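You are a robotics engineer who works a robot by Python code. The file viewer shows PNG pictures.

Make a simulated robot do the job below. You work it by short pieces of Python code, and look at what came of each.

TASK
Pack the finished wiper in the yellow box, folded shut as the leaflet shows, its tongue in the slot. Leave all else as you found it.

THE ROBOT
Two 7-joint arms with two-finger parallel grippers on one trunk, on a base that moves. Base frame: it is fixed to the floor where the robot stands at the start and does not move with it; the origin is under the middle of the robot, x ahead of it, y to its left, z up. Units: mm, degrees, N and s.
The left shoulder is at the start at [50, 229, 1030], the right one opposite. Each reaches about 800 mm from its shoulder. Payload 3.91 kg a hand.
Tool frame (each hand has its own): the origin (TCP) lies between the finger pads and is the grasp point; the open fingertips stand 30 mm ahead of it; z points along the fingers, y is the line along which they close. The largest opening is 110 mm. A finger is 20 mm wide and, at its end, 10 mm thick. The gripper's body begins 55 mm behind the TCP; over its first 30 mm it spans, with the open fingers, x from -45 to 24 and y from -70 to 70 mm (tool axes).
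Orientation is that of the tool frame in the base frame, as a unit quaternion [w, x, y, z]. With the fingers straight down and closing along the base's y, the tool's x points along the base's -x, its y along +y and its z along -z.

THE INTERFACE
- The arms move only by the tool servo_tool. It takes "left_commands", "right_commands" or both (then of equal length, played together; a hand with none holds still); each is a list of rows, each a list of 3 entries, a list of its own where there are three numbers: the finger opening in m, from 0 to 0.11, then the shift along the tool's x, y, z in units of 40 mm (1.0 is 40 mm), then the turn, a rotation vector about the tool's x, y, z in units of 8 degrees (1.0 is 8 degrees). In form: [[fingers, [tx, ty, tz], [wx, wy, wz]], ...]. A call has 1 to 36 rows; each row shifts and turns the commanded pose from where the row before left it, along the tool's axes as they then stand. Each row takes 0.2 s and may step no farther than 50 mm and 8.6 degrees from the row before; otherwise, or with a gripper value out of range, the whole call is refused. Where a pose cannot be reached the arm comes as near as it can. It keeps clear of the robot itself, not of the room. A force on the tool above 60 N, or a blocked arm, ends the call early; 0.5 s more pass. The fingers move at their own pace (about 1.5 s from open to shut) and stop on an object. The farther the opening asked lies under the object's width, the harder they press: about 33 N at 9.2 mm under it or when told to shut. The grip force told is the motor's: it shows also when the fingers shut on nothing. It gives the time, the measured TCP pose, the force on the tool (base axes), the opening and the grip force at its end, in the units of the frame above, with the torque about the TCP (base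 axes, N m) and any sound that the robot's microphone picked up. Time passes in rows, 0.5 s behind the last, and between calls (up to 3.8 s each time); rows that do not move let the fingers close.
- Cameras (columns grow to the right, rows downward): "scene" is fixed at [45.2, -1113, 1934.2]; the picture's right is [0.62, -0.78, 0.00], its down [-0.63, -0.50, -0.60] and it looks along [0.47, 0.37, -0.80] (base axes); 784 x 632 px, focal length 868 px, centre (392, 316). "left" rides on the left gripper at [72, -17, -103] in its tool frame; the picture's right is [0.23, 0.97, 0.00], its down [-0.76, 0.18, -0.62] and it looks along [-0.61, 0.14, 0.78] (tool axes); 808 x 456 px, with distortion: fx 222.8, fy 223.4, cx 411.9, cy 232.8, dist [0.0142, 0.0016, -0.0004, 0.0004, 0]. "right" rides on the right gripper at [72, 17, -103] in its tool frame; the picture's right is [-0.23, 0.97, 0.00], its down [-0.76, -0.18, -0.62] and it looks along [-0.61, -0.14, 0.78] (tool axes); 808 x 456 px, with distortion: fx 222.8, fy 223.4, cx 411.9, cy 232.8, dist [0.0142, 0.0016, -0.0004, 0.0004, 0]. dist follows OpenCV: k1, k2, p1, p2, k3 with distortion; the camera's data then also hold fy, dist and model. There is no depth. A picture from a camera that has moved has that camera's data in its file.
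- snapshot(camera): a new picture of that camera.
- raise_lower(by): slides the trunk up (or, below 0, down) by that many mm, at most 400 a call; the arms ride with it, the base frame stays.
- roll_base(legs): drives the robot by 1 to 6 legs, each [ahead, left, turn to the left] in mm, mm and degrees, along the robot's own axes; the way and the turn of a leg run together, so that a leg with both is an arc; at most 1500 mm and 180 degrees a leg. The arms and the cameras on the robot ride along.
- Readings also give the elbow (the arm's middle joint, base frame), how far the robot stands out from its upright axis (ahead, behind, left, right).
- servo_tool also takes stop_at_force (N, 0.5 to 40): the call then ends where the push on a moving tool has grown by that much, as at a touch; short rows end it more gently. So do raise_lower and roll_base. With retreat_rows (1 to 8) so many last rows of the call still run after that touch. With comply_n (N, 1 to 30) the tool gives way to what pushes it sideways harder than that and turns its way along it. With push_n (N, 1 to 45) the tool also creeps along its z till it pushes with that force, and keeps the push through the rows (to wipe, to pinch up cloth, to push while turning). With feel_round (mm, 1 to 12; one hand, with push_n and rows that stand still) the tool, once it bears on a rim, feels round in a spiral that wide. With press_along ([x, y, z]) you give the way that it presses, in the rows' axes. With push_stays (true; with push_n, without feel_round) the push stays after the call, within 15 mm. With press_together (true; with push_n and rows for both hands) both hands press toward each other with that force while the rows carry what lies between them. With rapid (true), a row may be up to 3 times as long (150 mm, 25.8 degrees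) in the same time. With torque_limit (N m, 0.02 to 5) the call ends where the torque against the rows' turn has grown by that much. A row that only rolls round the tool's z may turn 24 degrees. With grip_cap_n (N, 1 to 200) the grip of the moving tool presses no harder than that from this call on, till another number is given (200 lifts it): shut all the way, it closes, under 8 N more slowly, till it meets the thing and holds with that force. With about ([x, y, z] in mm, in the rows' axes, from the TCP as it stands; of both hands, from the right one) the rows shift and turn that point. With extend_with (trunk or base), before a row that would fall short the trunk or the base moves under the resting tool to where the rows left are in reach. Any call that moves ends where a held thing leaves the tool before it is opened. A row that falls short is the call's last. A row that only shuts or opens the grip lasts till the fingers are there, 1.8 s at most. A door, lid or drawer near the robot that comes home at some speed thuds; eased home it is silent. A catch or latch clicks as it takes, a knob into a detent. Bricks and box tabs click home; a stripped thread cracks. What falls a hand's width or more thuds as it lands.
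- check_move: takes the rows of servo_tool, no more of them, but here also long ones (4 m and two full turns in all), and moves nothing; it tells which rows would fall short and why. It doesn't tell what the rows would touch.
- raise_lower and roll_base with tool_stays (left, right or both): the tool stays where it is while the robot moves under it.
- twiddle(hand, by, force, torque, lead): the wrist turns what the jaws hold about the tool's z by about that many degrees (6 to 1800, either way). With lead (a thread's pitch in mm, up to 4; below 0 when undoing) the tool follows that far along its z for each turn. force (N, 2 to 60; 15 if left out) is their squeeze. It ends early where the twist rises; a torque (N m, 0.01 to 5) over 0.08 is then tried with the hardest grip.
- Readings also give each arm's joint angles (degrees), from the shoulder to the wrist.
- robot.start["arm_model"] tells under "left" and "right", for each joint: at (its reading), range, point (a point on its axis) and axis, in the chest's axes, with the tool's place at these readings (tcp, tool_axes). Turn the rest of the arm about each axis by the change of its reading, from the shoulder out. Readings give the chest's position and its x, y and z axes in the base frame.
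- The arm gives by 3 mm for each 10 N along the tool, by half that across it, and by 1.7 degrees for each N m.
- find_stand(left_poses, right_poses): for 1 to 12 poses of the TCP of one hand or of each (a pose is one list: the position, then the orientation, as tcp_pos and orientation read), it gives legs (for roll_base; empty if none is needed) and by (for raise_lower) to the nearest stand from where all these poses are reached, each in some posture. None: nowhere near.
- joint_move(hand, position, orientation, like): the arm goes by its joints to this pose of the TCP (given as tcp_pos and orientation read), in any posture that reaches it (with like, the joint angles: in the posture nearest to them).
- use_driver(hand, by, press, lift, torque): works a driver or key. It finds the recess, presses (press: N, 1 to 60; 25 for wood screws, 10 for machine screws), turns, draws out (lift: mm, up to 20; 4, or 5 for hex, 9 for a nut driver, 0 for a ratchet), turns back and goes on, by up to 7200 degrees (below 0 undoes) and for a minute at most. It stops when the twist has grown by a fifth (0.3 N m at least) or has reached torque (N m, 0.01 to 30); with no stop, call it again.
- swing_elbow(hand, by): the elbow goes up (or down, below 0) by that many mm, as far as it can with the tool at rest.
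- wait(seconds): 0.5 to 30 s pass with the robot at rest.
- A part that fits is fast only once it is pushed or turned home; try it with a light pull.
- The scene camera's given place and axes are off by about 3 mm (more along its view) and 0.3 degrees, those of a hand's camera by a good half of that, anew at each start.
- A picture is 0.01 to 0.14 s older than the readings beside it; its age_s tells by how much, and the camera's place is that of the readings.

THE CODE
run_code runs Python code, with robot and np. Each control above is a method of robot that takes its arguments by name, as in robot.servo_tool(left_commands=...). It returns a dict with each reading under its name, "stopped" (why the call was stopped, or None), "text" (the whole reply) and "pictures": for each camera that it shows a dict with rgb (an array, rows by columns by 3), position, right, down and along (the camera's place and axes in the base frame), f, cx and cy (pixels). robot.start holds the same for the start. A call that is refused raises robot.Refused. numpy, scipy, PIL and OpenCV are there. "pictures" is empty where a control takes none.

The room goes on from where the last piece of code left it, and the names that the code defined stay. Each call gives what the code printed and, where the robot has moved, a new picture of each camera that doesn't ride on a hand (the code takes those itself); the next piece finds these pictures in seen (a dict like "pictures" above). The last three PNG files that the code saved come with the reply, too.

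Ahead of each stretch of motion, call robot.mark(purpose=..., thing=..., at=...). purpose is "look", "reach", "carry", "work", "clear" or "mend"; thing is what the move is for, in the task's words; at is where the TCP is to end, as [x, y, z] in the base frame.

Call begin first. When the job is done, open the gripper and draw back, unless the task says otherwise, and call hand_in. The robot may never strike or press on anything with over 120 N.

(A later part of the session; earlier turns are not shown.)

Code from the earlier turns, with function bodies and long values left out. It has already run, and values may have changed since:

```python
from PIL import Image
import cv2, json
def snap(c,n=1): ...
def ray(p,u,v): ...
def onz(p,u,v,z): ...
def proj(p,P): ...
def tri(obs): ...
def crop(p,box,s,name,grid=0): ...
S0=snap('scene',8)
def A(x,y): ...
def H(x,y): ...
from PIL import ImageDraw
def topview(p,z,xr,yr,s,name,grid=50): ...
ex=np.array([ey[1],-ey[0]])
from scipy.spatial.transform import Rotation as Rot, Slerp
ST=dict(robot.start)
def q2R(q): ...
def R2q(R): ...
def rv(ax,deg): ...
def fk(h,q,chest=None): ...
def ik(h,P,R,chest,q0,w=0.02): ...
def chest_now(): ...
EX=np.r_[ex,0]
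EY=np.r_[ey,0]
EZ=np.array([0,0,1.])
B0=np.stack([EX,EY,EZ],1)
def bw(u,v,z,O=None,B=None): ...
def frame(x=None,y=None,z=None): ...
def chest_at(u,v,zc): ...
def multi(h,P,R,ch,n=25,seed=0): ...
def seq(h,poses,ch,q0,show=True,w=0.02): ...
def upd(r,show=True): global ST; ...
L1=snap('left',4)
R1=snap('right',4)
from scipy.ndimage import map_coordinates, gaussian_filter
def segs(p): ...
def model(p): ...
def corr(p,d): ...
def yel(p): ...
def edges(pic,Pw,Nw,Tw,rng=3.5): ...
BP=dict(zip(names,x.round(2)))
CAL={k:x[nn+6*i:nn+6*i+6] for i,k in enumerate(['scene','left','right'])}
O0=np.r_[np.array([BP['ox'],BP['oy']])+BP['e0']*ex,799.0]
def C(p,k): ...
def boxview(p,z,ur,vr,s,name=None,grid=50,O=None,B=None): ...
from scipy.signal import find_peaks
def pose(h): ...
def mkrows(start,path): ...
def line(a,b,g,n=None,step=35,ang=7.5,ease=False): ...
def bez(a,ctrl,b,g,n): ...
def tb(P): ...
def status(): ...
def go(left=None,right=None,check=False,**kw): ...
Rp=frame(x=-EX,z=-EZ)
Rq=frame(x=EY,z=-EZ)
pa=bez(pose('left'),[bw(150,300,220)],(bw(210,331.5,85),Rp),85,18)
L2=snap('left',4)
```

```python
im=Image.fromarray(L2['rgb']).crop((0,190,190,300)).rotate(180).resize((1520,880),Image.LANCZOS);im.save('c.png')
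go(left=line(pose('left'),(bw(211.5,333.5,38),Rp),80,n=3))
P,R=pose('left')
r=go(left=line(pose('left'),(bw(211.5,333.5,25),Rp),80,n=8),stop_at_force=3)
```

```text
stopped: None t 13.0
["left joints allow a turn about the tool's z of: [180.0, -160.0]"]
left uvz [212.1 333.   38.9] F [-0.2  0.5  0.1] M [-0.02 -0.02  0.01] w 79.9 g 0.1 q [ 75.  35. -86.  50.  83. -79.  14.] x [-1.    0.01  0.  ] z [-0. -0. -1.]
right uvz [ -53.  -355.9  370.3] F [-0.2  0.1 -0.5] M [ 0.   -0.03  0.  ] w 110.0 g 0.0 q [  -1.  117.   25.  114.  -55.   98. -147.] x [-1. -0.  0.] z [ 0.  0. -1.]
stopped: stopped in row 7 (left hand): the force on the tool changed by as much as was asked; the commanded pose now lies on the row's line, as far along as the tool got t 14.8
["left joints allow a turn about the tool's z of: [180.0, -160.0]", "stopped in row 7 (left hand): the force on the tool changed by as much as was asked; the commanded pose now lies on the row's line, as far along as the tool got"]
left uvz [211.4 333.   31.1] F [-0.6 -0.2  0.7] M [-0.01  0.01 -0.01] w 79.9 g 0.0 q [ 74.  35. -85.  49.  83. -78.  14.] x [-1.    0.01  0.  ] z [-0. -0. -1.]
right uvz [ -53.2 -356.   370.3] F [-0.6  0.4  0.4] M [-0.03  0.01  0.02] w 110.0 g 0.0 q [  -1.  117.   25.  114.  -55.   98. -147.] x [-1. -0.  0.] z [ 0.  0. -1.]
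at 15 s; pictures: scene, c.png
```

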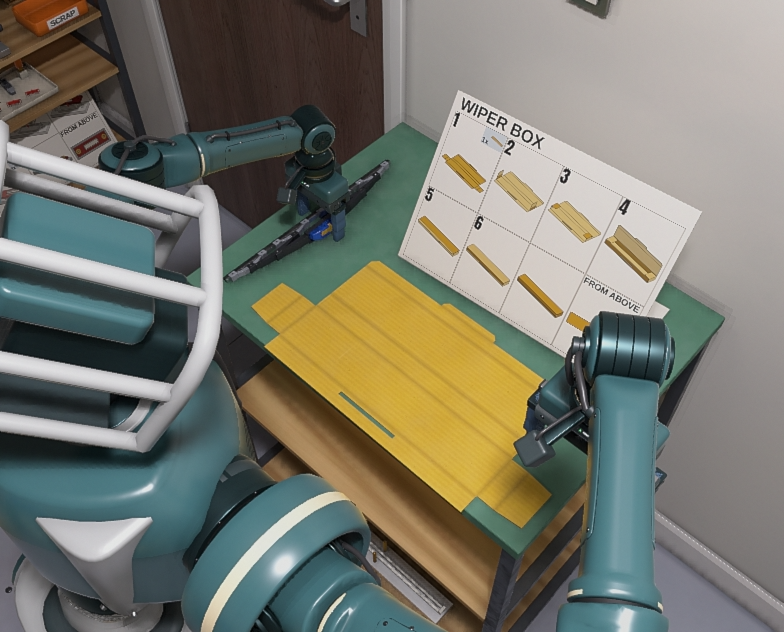

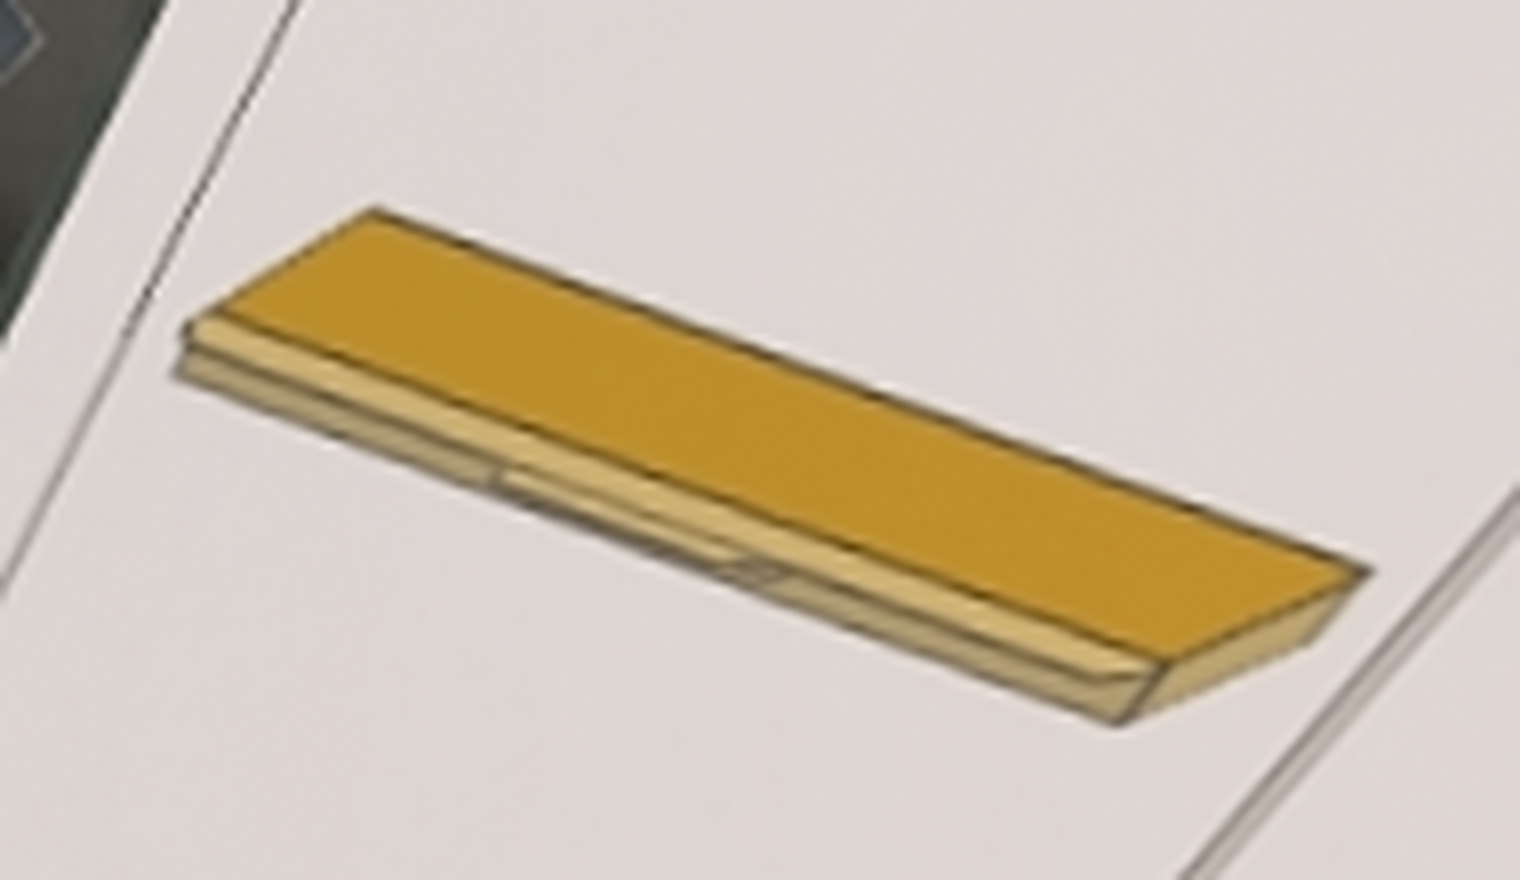

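```python
O0[2]=800.0
P,R=pose('left');P=bw(211.5,333.5,30.8)
go(left=[(P,Rp,80),(P,Rp,0),(P,Rp,0),(P,Rp,0)],grip_cap_n=14)
L3=snap('left',2);crop(L3,(200,0,620,280),3.5,'a.png',20)
```

```text
stopped: None t 16.9
["left joints allow a turn about the tool's z of: [180.0, -160.0]"]
left uvz [211.  333.3  30.2] F [ 1.   0.5 -0.2] M [ 0.   -0.02  0.  ] w 61.5 g 11.9 q [ 74.  35. -85.  50.  83. -78.  15.] x [-1.   -0.   -0.01] z [ 0.01  0.   -1.  ]
right uvz [ -53.1 -356.   369.3] F [-1.   0.5  0.4] M [ 0.   -0.01 -0.02] w 110.0 g 0.1 q [  -1.  117.   25.  114.  -55.   98. -147.] x [-1. -0.  0.] z [ 0.  0. -1.]
at 17 s; pictures: scene, a.png
```

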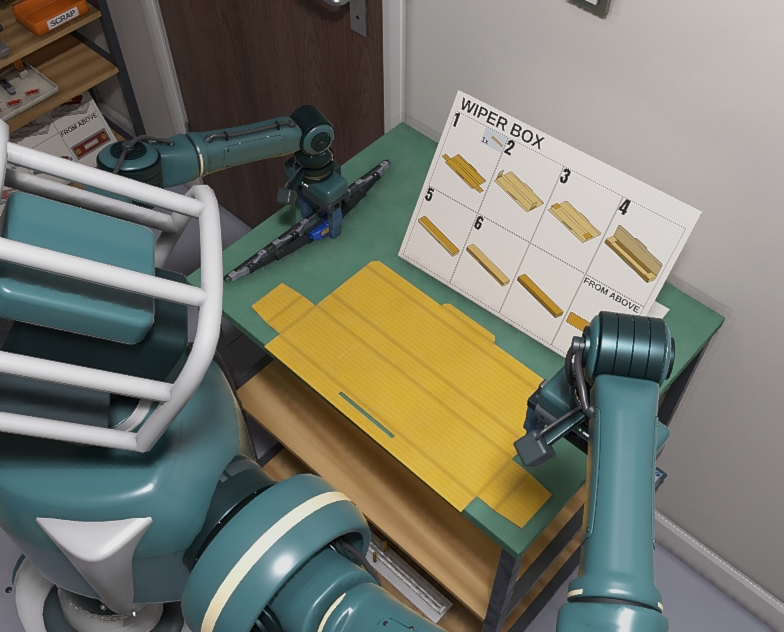

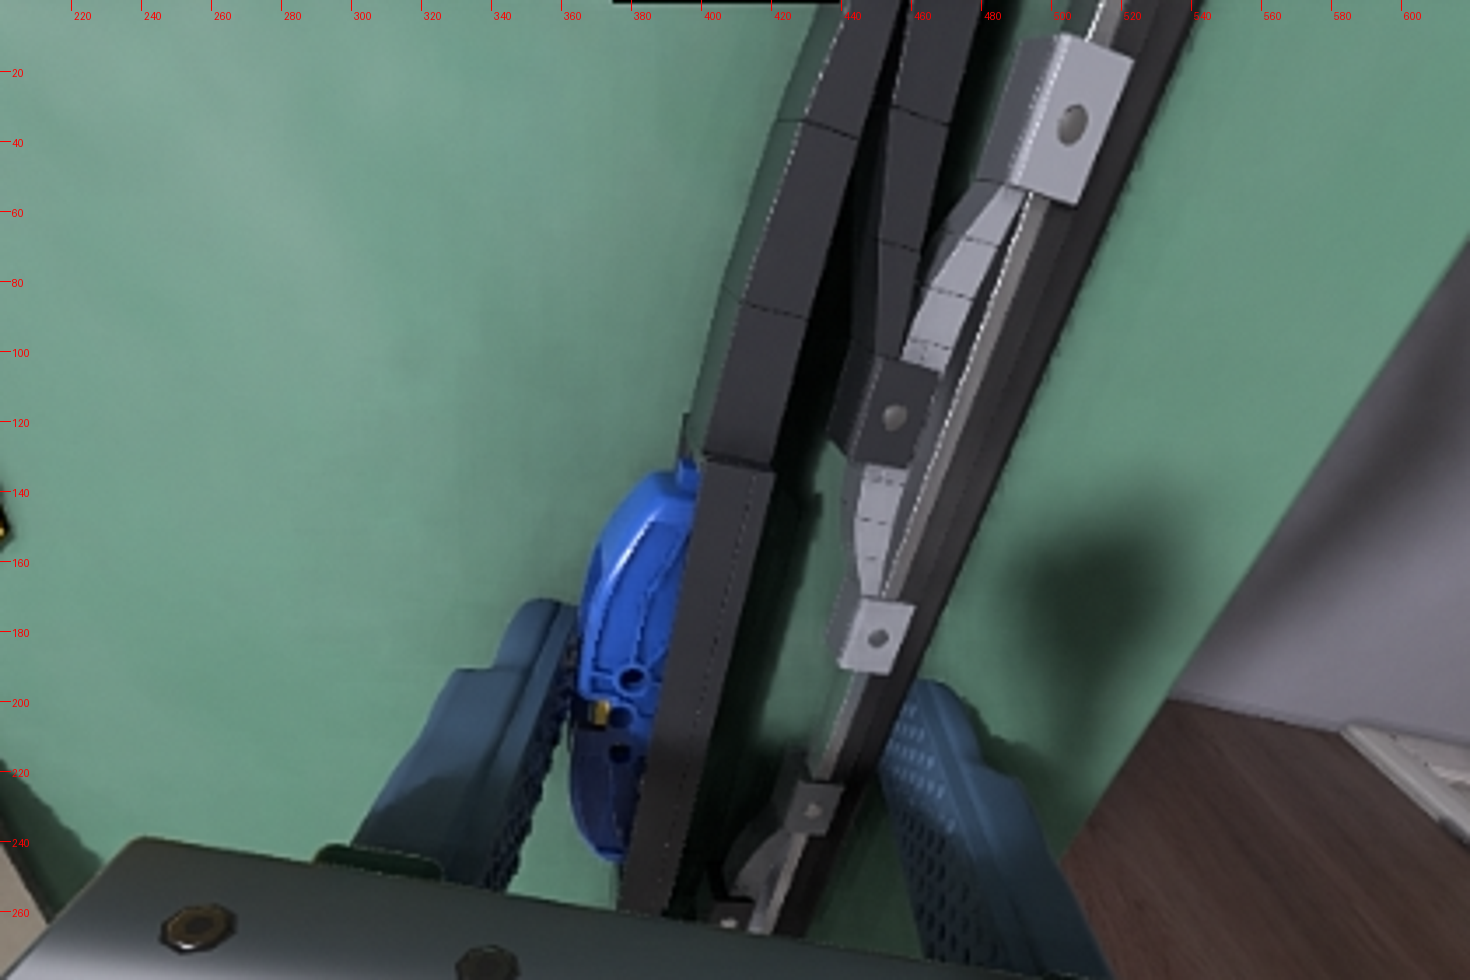

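```python
pa=bez(pose('left'),[bw(211,333,150),bw(20,340,90),bw(20,100,90),bw(45,0,100)],(bw(45,0,42),Rq),0,24)
# hold the turn back at first
w=Rot.from_matrix(pose('left')[1].T@Rq).as_rotvec();Ra=pose('left')[1]
pa2=[]
for i,(P,R,g) in enumerate(pa):
    t=np.clip((i+1-4)/17,0,1);t=0.5*t+0.5*(1-np.cos(np.pi*t))/2
    R=Ra@Rot.from_rotvec(w*t).as_matrix();pa2.append((P,R,g))
    print(tb(P).round(0),tb(P-200*R[:,0]).round(0),tb(P+200*R[:,0]).round(0))
go(left=pa2,check=True)
```

```text
[210. 333.  40.] [410. 334.  41.] [ 10. 332.  39.]
[208. 333.  52.] [408. 334.  53.] [  8. 332.  51.]
[202. 333.  65.] [402. 333.  67.] [  2. 332.  64.]
[192. 331.  78.] [392. 332.  79.] [ -8. 330.  77.]
[177. 327.  88.] [377. 317.  89.] [-23. 337.  87.]
[160. 320.  95.] [358. 297.  97.] [-39. 343.  94.]
[141. 309. 100.] [338. 271. 101.] [-55. 348.  99.]
[123. 295. 102.] [315. 239. 103.] [-69. 351. 101.]
[106. 278. 102.] [291. 203. 103.] [-80. 353. 101.]
[ 90. 259. 101.] [267. 164. 102.] [-86. 353. 101.]
[ 77. 237. 100.] [241. 123. 101.] [-87. 351.  99.]
[ 66. 213.  99.] [216.  81.  99.] [-84. 346.  98.]
[ 57. 189.  97.] [190.  40.  97.] [-76. 338.  96.]
[ 50. 164.  95.] [164.   1.  95.] [-65. 328.  94.]
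[ 45. 140.  93.] [140. -36.  93.] [-50. 316.  92.]
[ 41. 116.  90.] [117. -69.  91.] [-34. 301.  90.]
[39. 93. 88.] [ 96. -99.  88.] [-17. 285.  88.]
[39. 72. 85.] [  78. -124.   85.] [ -1. 268.  85.]
[39. 52. 82.] [  63. -147.   82.] [ 15. 250.  81.]
[40. 34. 77.] [  51. -166.   77.] [ 30. 234.  77.]
[42. 19. 71.] [  42. -181.   71.] [ 42. 219.  71.]
[44.  7. 62.] [  44. -193.   62.] [ 44. 207.  62.]
[45.  1. 52.] [  45. -199.   52.] [ 45. 201.  52.]
[45. -0. 42.] [  45. -200.   42.] [ 45. 200.  42.]
every row is in reach
at 17 s; pictures: scene
```

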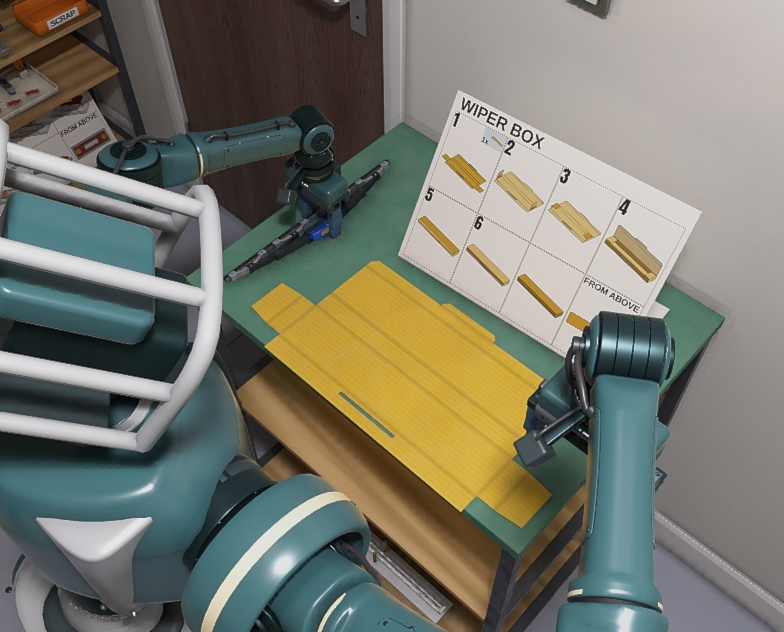

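```python
pa=bez(pose('left'),[bw(200,333,130),bw(-30,370,85),bw(0,130,90),bw(45,0,100)],(bw(45,0,42),Rq),0,25)
pa2=[];mind=1e9
for i,(P,R,g) in enumerate(pa):
    t=np.clip((i+1-6)/16,0,1);t=0.5*t+0.5*(1-np.cos(np.pi*t))/2
    R=Ra@Rot.from_rotvec(w*t).as_matrix();pa2.append((P,R,g))
    e=tb(P-200*R[:,0]);mind=min(mind,np.hypot(max(0,255-e[0]),max(0,e[1]-190)))
print(mind)
if mind>25:
    robot.mark(purpose='carry',thing='wiper',at=bw(45,0,32).tolist())
    go(left=pa2)
    S2=snap('scene',3);L4=snap('left',2)
    _=boxview(C(S2,'scene'),19,(-60,140),(-300,300),2.7,'a.png',grid=20)
    crop(L4,(0,0,808,456),2,'b.png',50)
```

```text
16.578287780078483
at 17 s; pictures: none, as the robot has not moved
```

```python
X,e=tri([(C(S0,'scene'),458,90),(C(R1,'right'),*H(1557,672))]);print(tb(X),e)
top=tb(X);bot=np.array([255,185,0.])
mind=1e9
for P,R,g in pa2:
    e=tb(P-200*R[:,0]);z=e[2]-30;q=bot+(top-bot)*z/top[2]
    mind=min(mind,np.hypot(max(0,q[0]-e[0]),max(0,e[1]-q[1])))
print(mind)
if mind>25:
    robot.mark(purpose='carry',thing='wiper',at=bw(45,0,32).tolist())
    go(left=pa2)
    S2=snap('scene',3);L4=snap('left',2)
    _=boxview(C(S2,'scene'),19,(-60,140),(-300,300),2.7,'a.png',grid=20)
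    crop(L4,(0,0,808,456),2,'b.png',50)
```

```text
[401.72 192.31 262.97] [0.3, 0.3]
45.391443894583986
stopped: None t 22.3
["left joints allow a turn about the tool's z of: [160.0, -210.0]"]
left uvz [45.4  0.9 42.2] F [-0.3  0.4 -0.9] M [-0.02 -0.02 -0.02] w 61.5 g 12.0 q [ 74.  15. -93.  91.  74. -84. -13.] x [-0.01  1.    0.  ] z [-0.  0. -1.]
right uvz [ -53.  -355.9  369.3] F [ 0.1 -0.4 -0.1] M [0.01 0.01 0.01] w 110.0 g 0.0 q [  -1.  117.   25.  114.  -55.   98. -147.] x [-1. -0.  0.] z [ 0.  0. -1.]
at 22 s; pictures: scene, a.png, b.png
```

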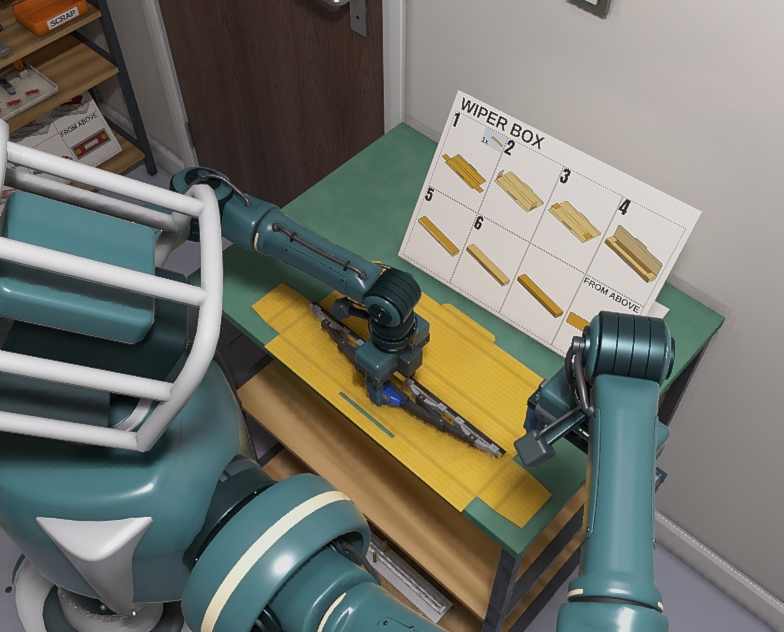

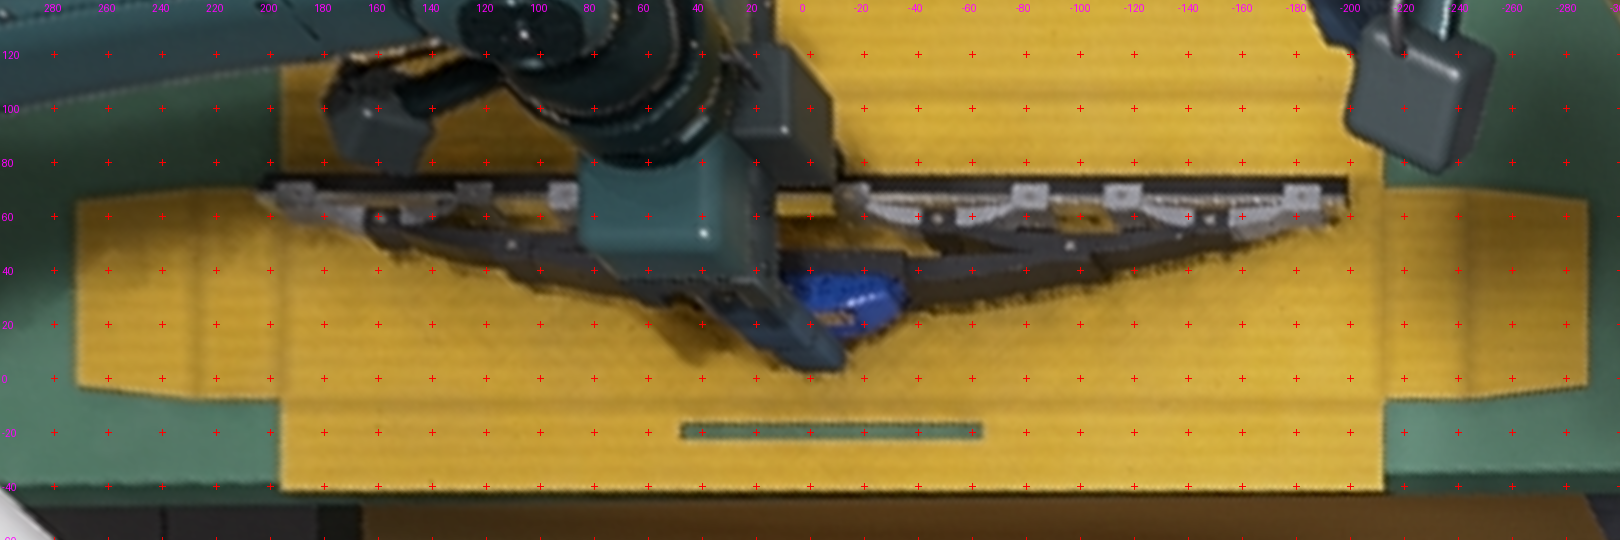

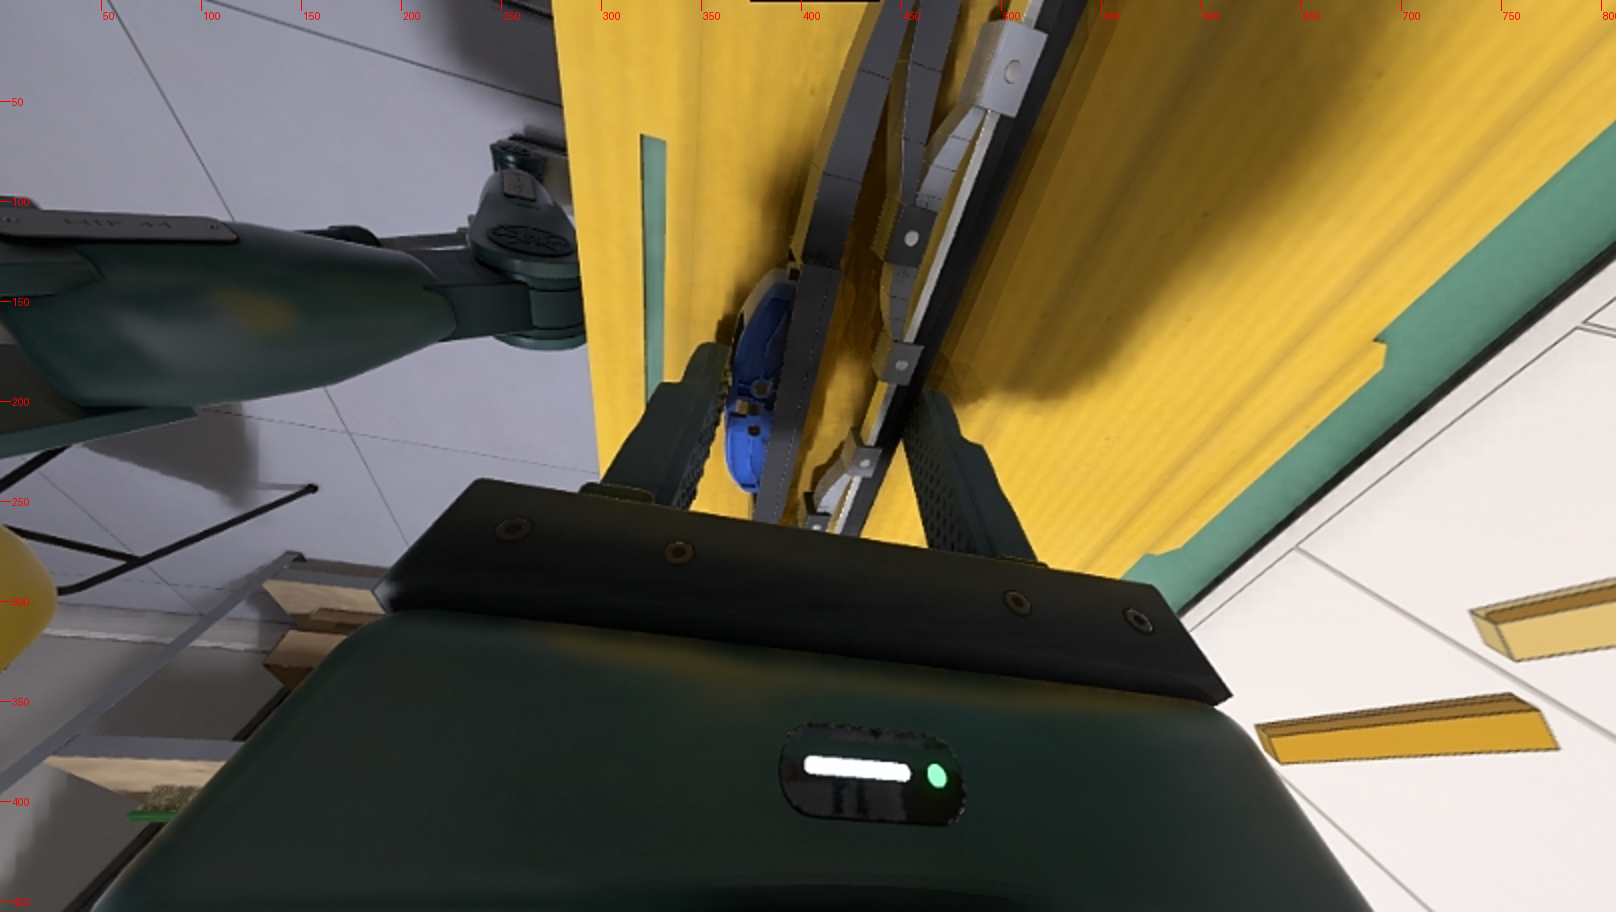

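```python
go(left=line(pose('left'),(bw(45,-0.5,29),Rq),0,n=6),stop_at_force=3)
P,R=pose('left')
go(left=[(P,Rq,78),(P,Rq,78)])
robot.mark(purpose='work',thing='yellow box',at=bw(-12,0,31).tolist())
P,R=pose('left')
go(left=[(P,R,78)]*4+line((P,R),(P-7*EX,R),78,n=2),push_n=8,push_stays=True)
S2=snap('scene',3);L4=snap('left',2)
_=boxview(C(S2,'scene'),1.5,(-80,140),(-300,300),2.7,'a.png',grid=20)
crop(L4,(0,0,808,456),2,'b.png',50)
```

```text
stopped: stopped in row 6 (left hand): the force on the tool changed by as much as was asked; the commanded pose now lies on the row's line, as far along as the tool got t 24.2
["left joints allow a turn about the tool's z of: [160.0, -210.0]", "stopped in row 6 (left hand): the force on the tool changed by as much as was asked; the commanded pose now lies on the row's line, as far along as the tool got"]
left uvz [44.9 -0.8 32.2] F [ 0.5 -0.4  0.5] M [-0.04  0.02  0.01] w 61.5 g 12.5 q [ 73.  15. -94.  90.  73. -82. -13.] x [ 0.  1. -0.] z [ 0. -0. -1.]
right uvz [ -53.2 -356.   369.3] F [0.5 0.4 0.3] M [0.01 0.01 0.03] w 110.0 g 0.1 q [  -1.  117.   25.  114.  -55.   98. -147.] x [-1. -0.  0.] z [ 0.  0. -1.]
stopped: None t 25.1
["left joints allow a turn about the tool's z of: [160.0, -210.0]"]
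left uvz [45.  -0.9 32.3] F [-0.8 -0.6  0.8] M [-0.01  0.03  0.02] w 77.5 g 0.1 q [ 73.  14. -94.  90.  74. -83. -13.] x [ 0.01  1.   -0.  ] z [-0. -0. -1.]
right uvz [ -53.1 -356.   369.3] F [ 0.6  0.3 -0.1] M [0.01 0.02 0.  ] w 110.0 g 0.1 q [  -1.  117.   25.  114.  -55.   98. -147.] x [-1. -0.  0.] z [ 0.  0. -1.]
stopped: None t 26.7
["left joints allow a turn about the tool's z of: [160.0, -210.0]"]
left uvz [40.8 -1.8 33.1] F [3.9 0.  8.2] M [-0.    0.05 -0.02] w 76.9 g 0.0 q [ 73.  15. -94.  91.  73. -83. -12.] x [0. 1. 0.] z [ 0.  0. -1.]
right uvz [ -53.3 -356.   369.3] F [-0.6  0.7 -0.1] M [ 0.01 -0.03 -0.01] w 110.0 g 0.0 q [  -1.  117.   25.  114.  -55.   98. -147.] x [-1. -0.  0.] z [ 0.  0. -1.]
at 27 s; pictures: scene, a.png, b.png
```

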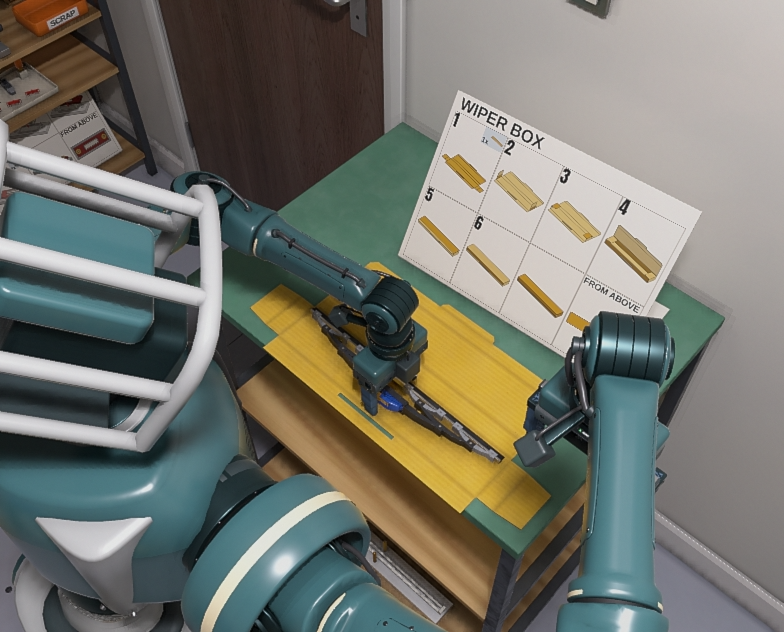

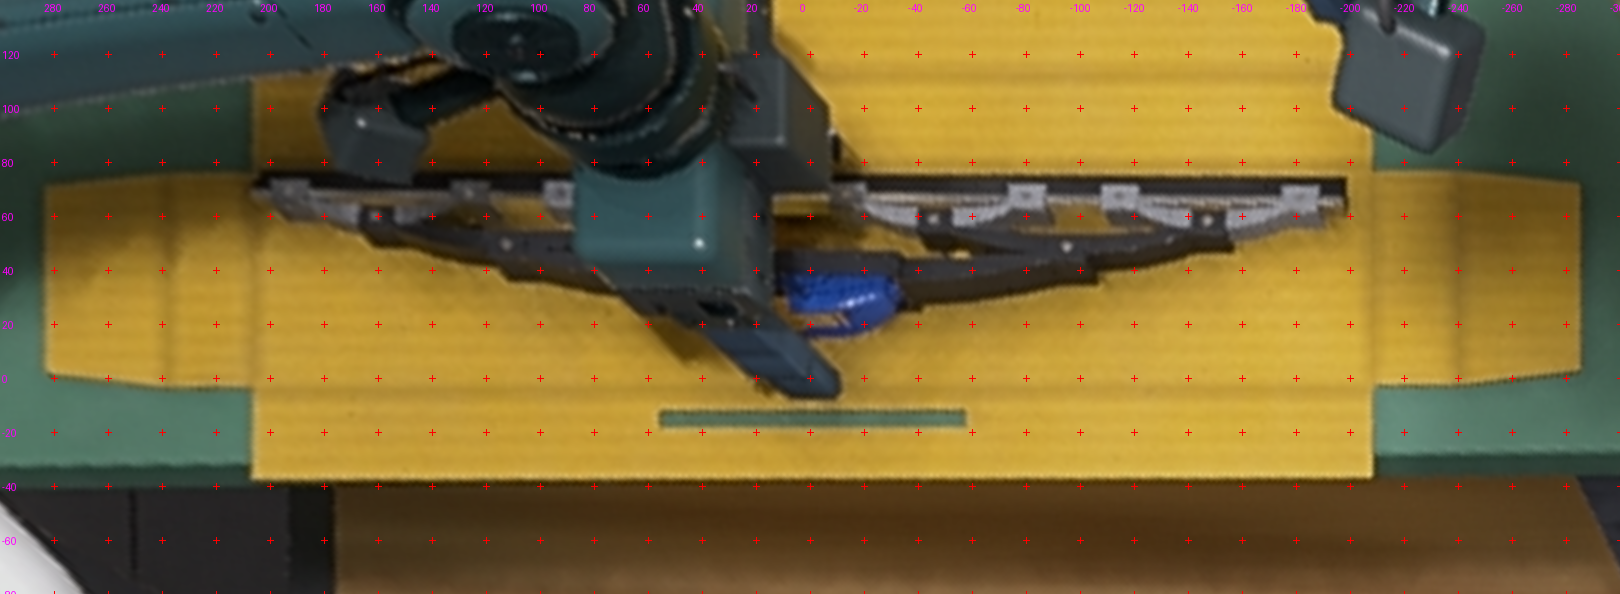

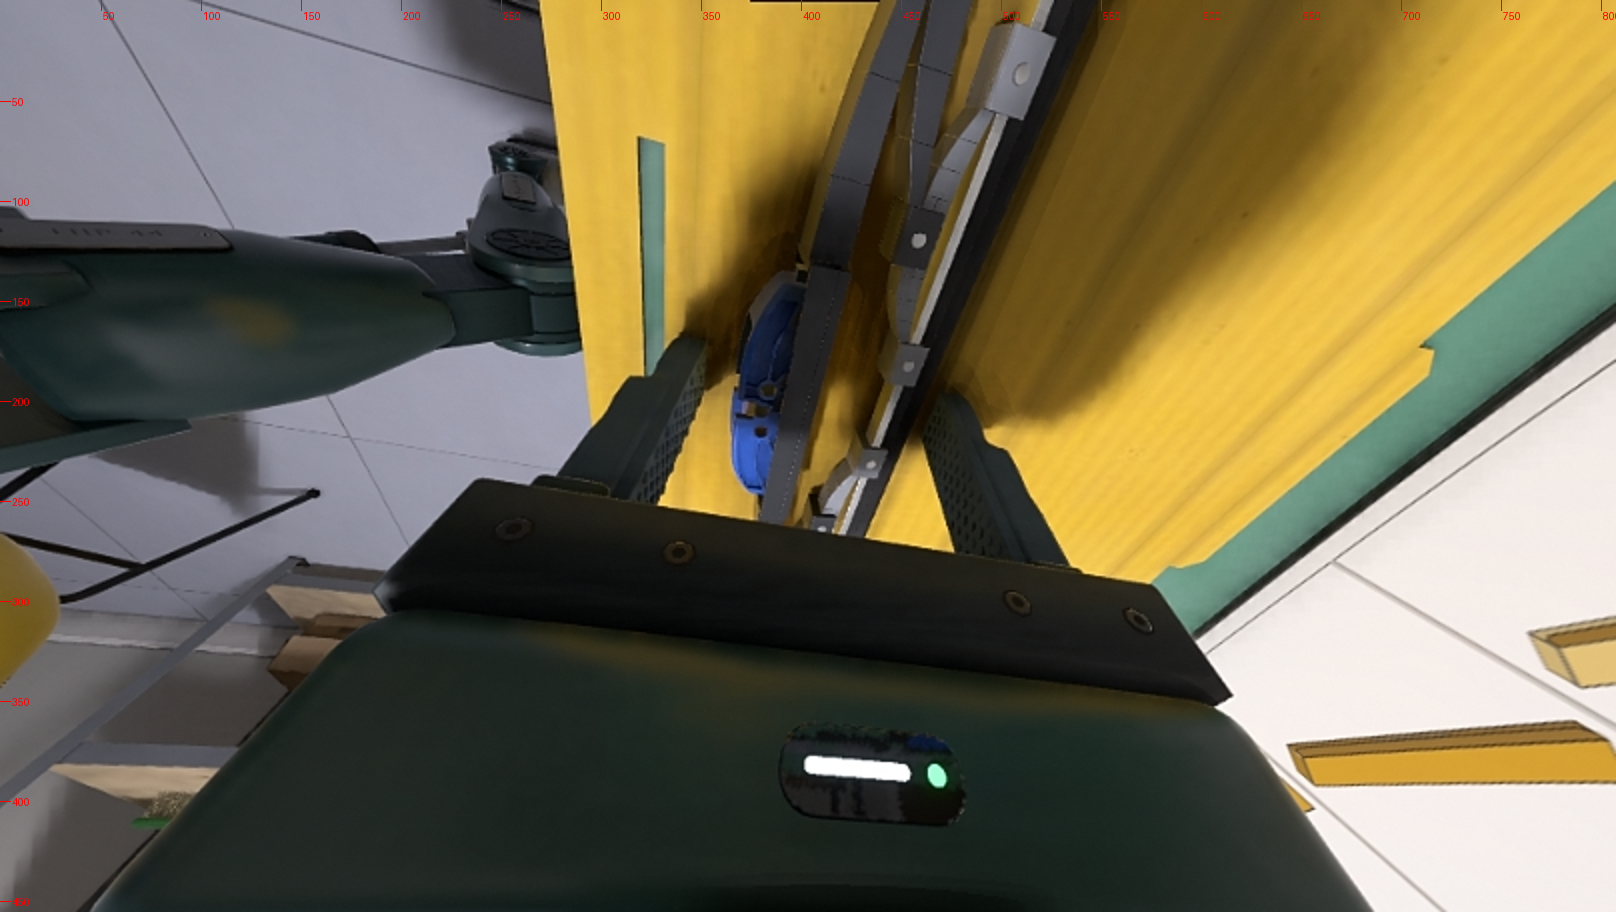

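```python
P,R=pose('left')
go(left=line((P,R),(P-52*EX,R),78,n=10,ease=True),push_n=8,push_stays=True)
S2=snap('scene',3);L4=snap('left',2)
_=boxview(C(S2,'scene'),1.5,(-120,200),(-310,300),2.7,'a.png',grid=20)
crop(L4,(0,0,808,456),2,'b.png',50)
```

```text
stopped: None t 29.1
["left joints allow a turn about the tool's z of: [170.0, -200.0]"]
left uvz [-11.1  -1.1  31.2] F [ 4.3 -0.9  9.1] M [-0.04 -0.24  0.01] w 78.0 g 0.9 q [ 71.  17. -95. 102.  70. -84.  -3.] x [ 0.  1. -0.] z [ 0.01 -0.   -1.  ]
right uvz [ -53.3 -356.1  369.4] F [0.7 0.6 0.9] M [ 0.   -0.02 -0.01] w 110.0 g 0.1 q [  -1.  117.   25.  114.  -55.   98. -147.] x [-1. -0.  0.] z [ 0.  0. -1.]
at 29 s; pictures: scene, a.png, b.png
```

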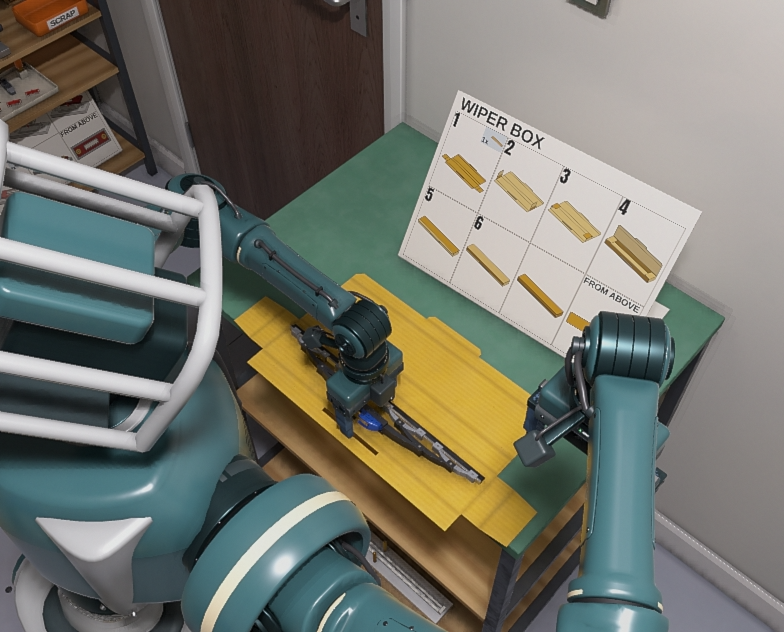

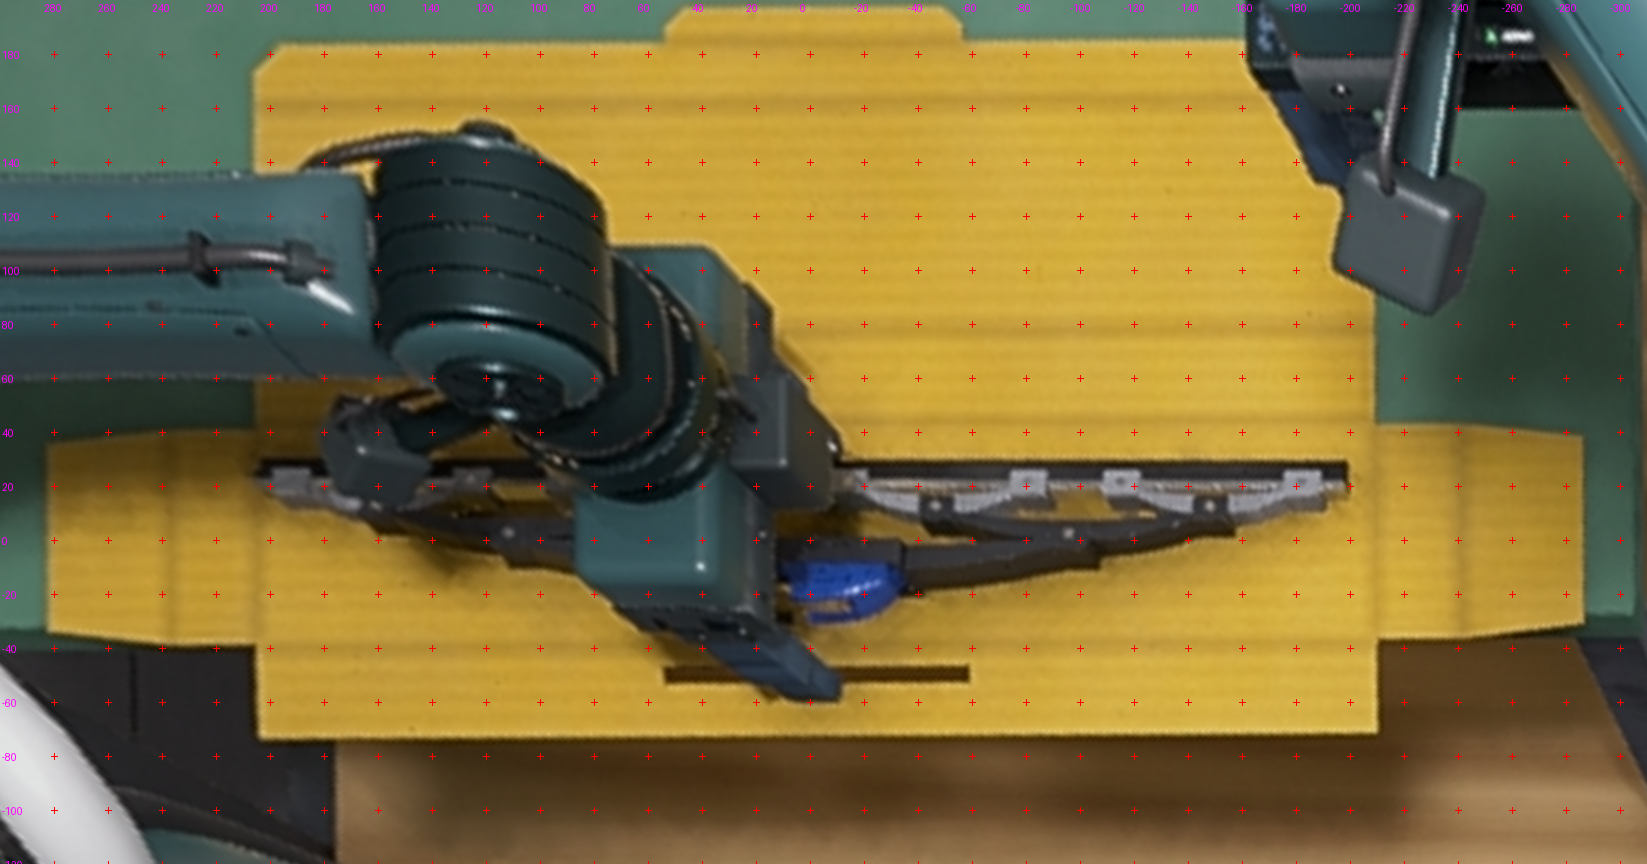

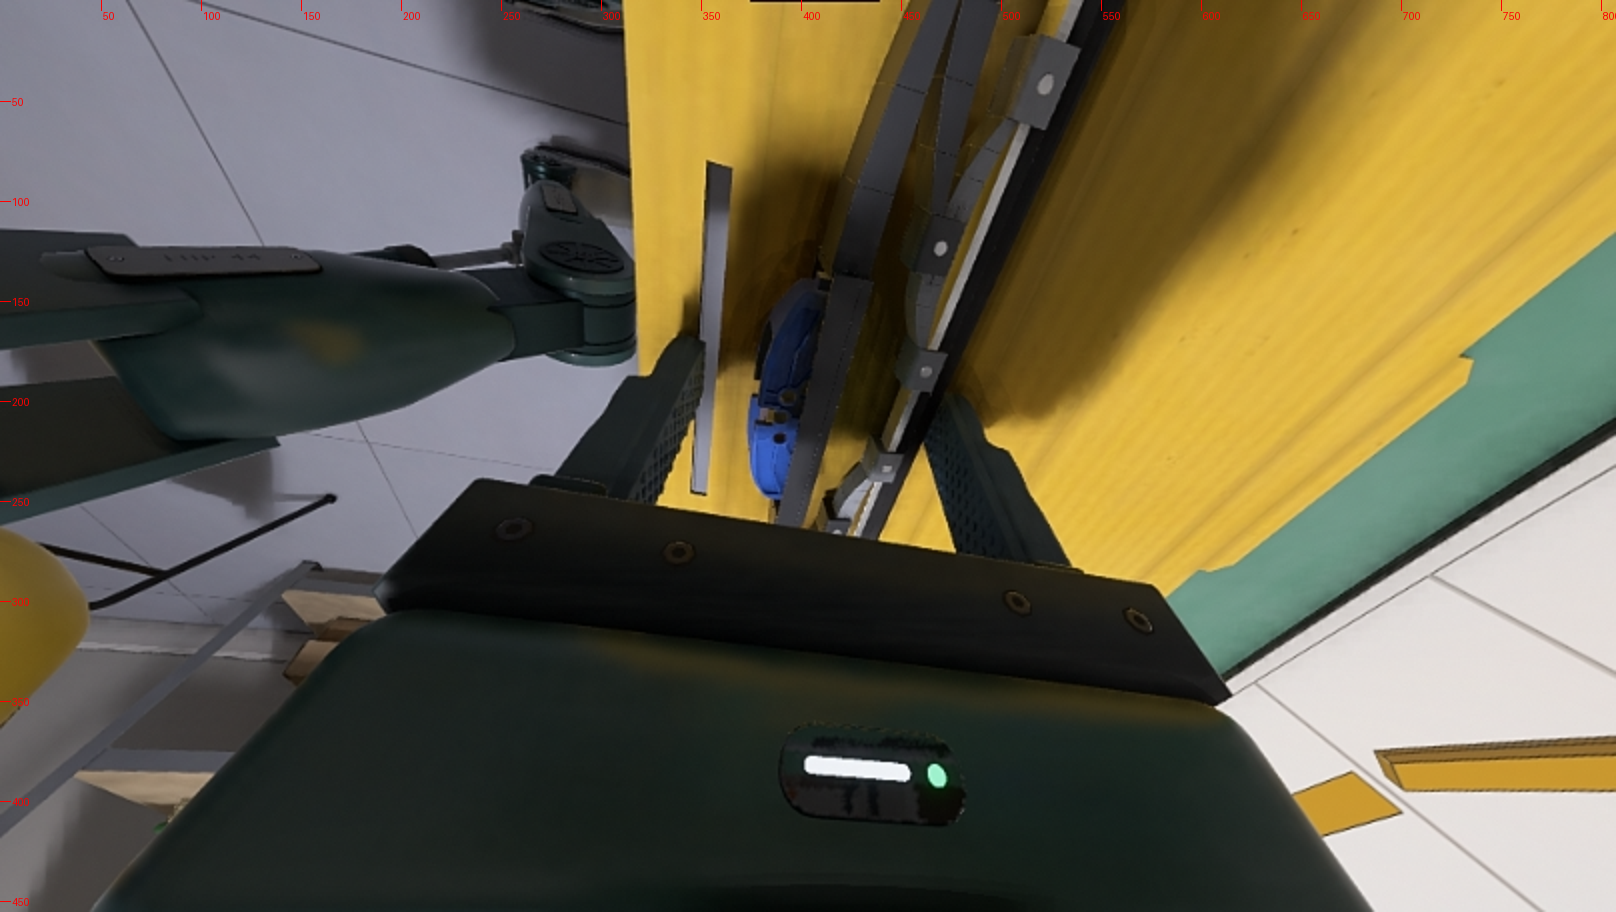

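```python
robot.mark(purpose='work',thing='yellow box',at=bw(-30,0,31).tolist())
P,R=pose('left');P1=bw(-11,-1,34)
go(left=[(P1,Rq,78),(P1,Rq,108),(P1,Rq,108),(P1,Rq,108)])
P,R=pose('left')
go(left=[(P-2*EZ,R,108)]*5+line((P-2*EZ,R),(P-2*EZ-17*EX,R),108,n=6),push_n=22)
S2=snap('scene',3);L4=snap('left',2)
_=boxview(C(S2,'scene'),1.5,(-120,200),(-310,300),2.7,'a.png',grid=20)
crop(L4,(0,0,808,456),2,'b.png',50)
```

```text
stopped: None t 30.4
["left joints allow a turn about the tool's z of: [170.0, -190.0]"]
left uvz [-14.9   0.1  33.1] F [-1.8  0.4  5. ] M [ 0.   -0.15 -0.04] w 107.5 g 0.0 q [ 71.  17. -95. 102.  70. -84.  -2.] x [-0.  1.  0.] z [-0.  0. -1.]
right uvz [ -53.2 -356.9  370.3] F [ 0.8  0.5 -0.7] M [ 0.03 -0.01  0.01] w 110.0 g 0.1 q [  -1.  117.   25.  114.  -55.   98. -147.] x [-1. -0.  0.] z [ 0.  0. -1.]
stopped: None t 33.0
["left joints allow a turn about the tool's z of: [170.0, -200.0]"]
left uvz [-24.8  -2.3  28.6] F [ 7.4  1.1 21.2] M [ 0.06 -1.49  0.1 ] w 108.9 g 5.0 q [ 70.  17. -96. 106.  66. -84.   1.] x [-0.    1.   -0.01] z [ 0.05 -0.01 -1.  ]
right uvz [ -53.5 -356.9  370.3] F [-0.   0.2  0. ] M [ 0.02 -0.03  0.  ] w 110.0 g 0.1 q [  -1.  117.   25.  114.  -55.   98. -147.] x [-1. -0.  0.] z [ 0.  0. -1.]
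at 33 s; pictures: scene, a.png, b.png
```

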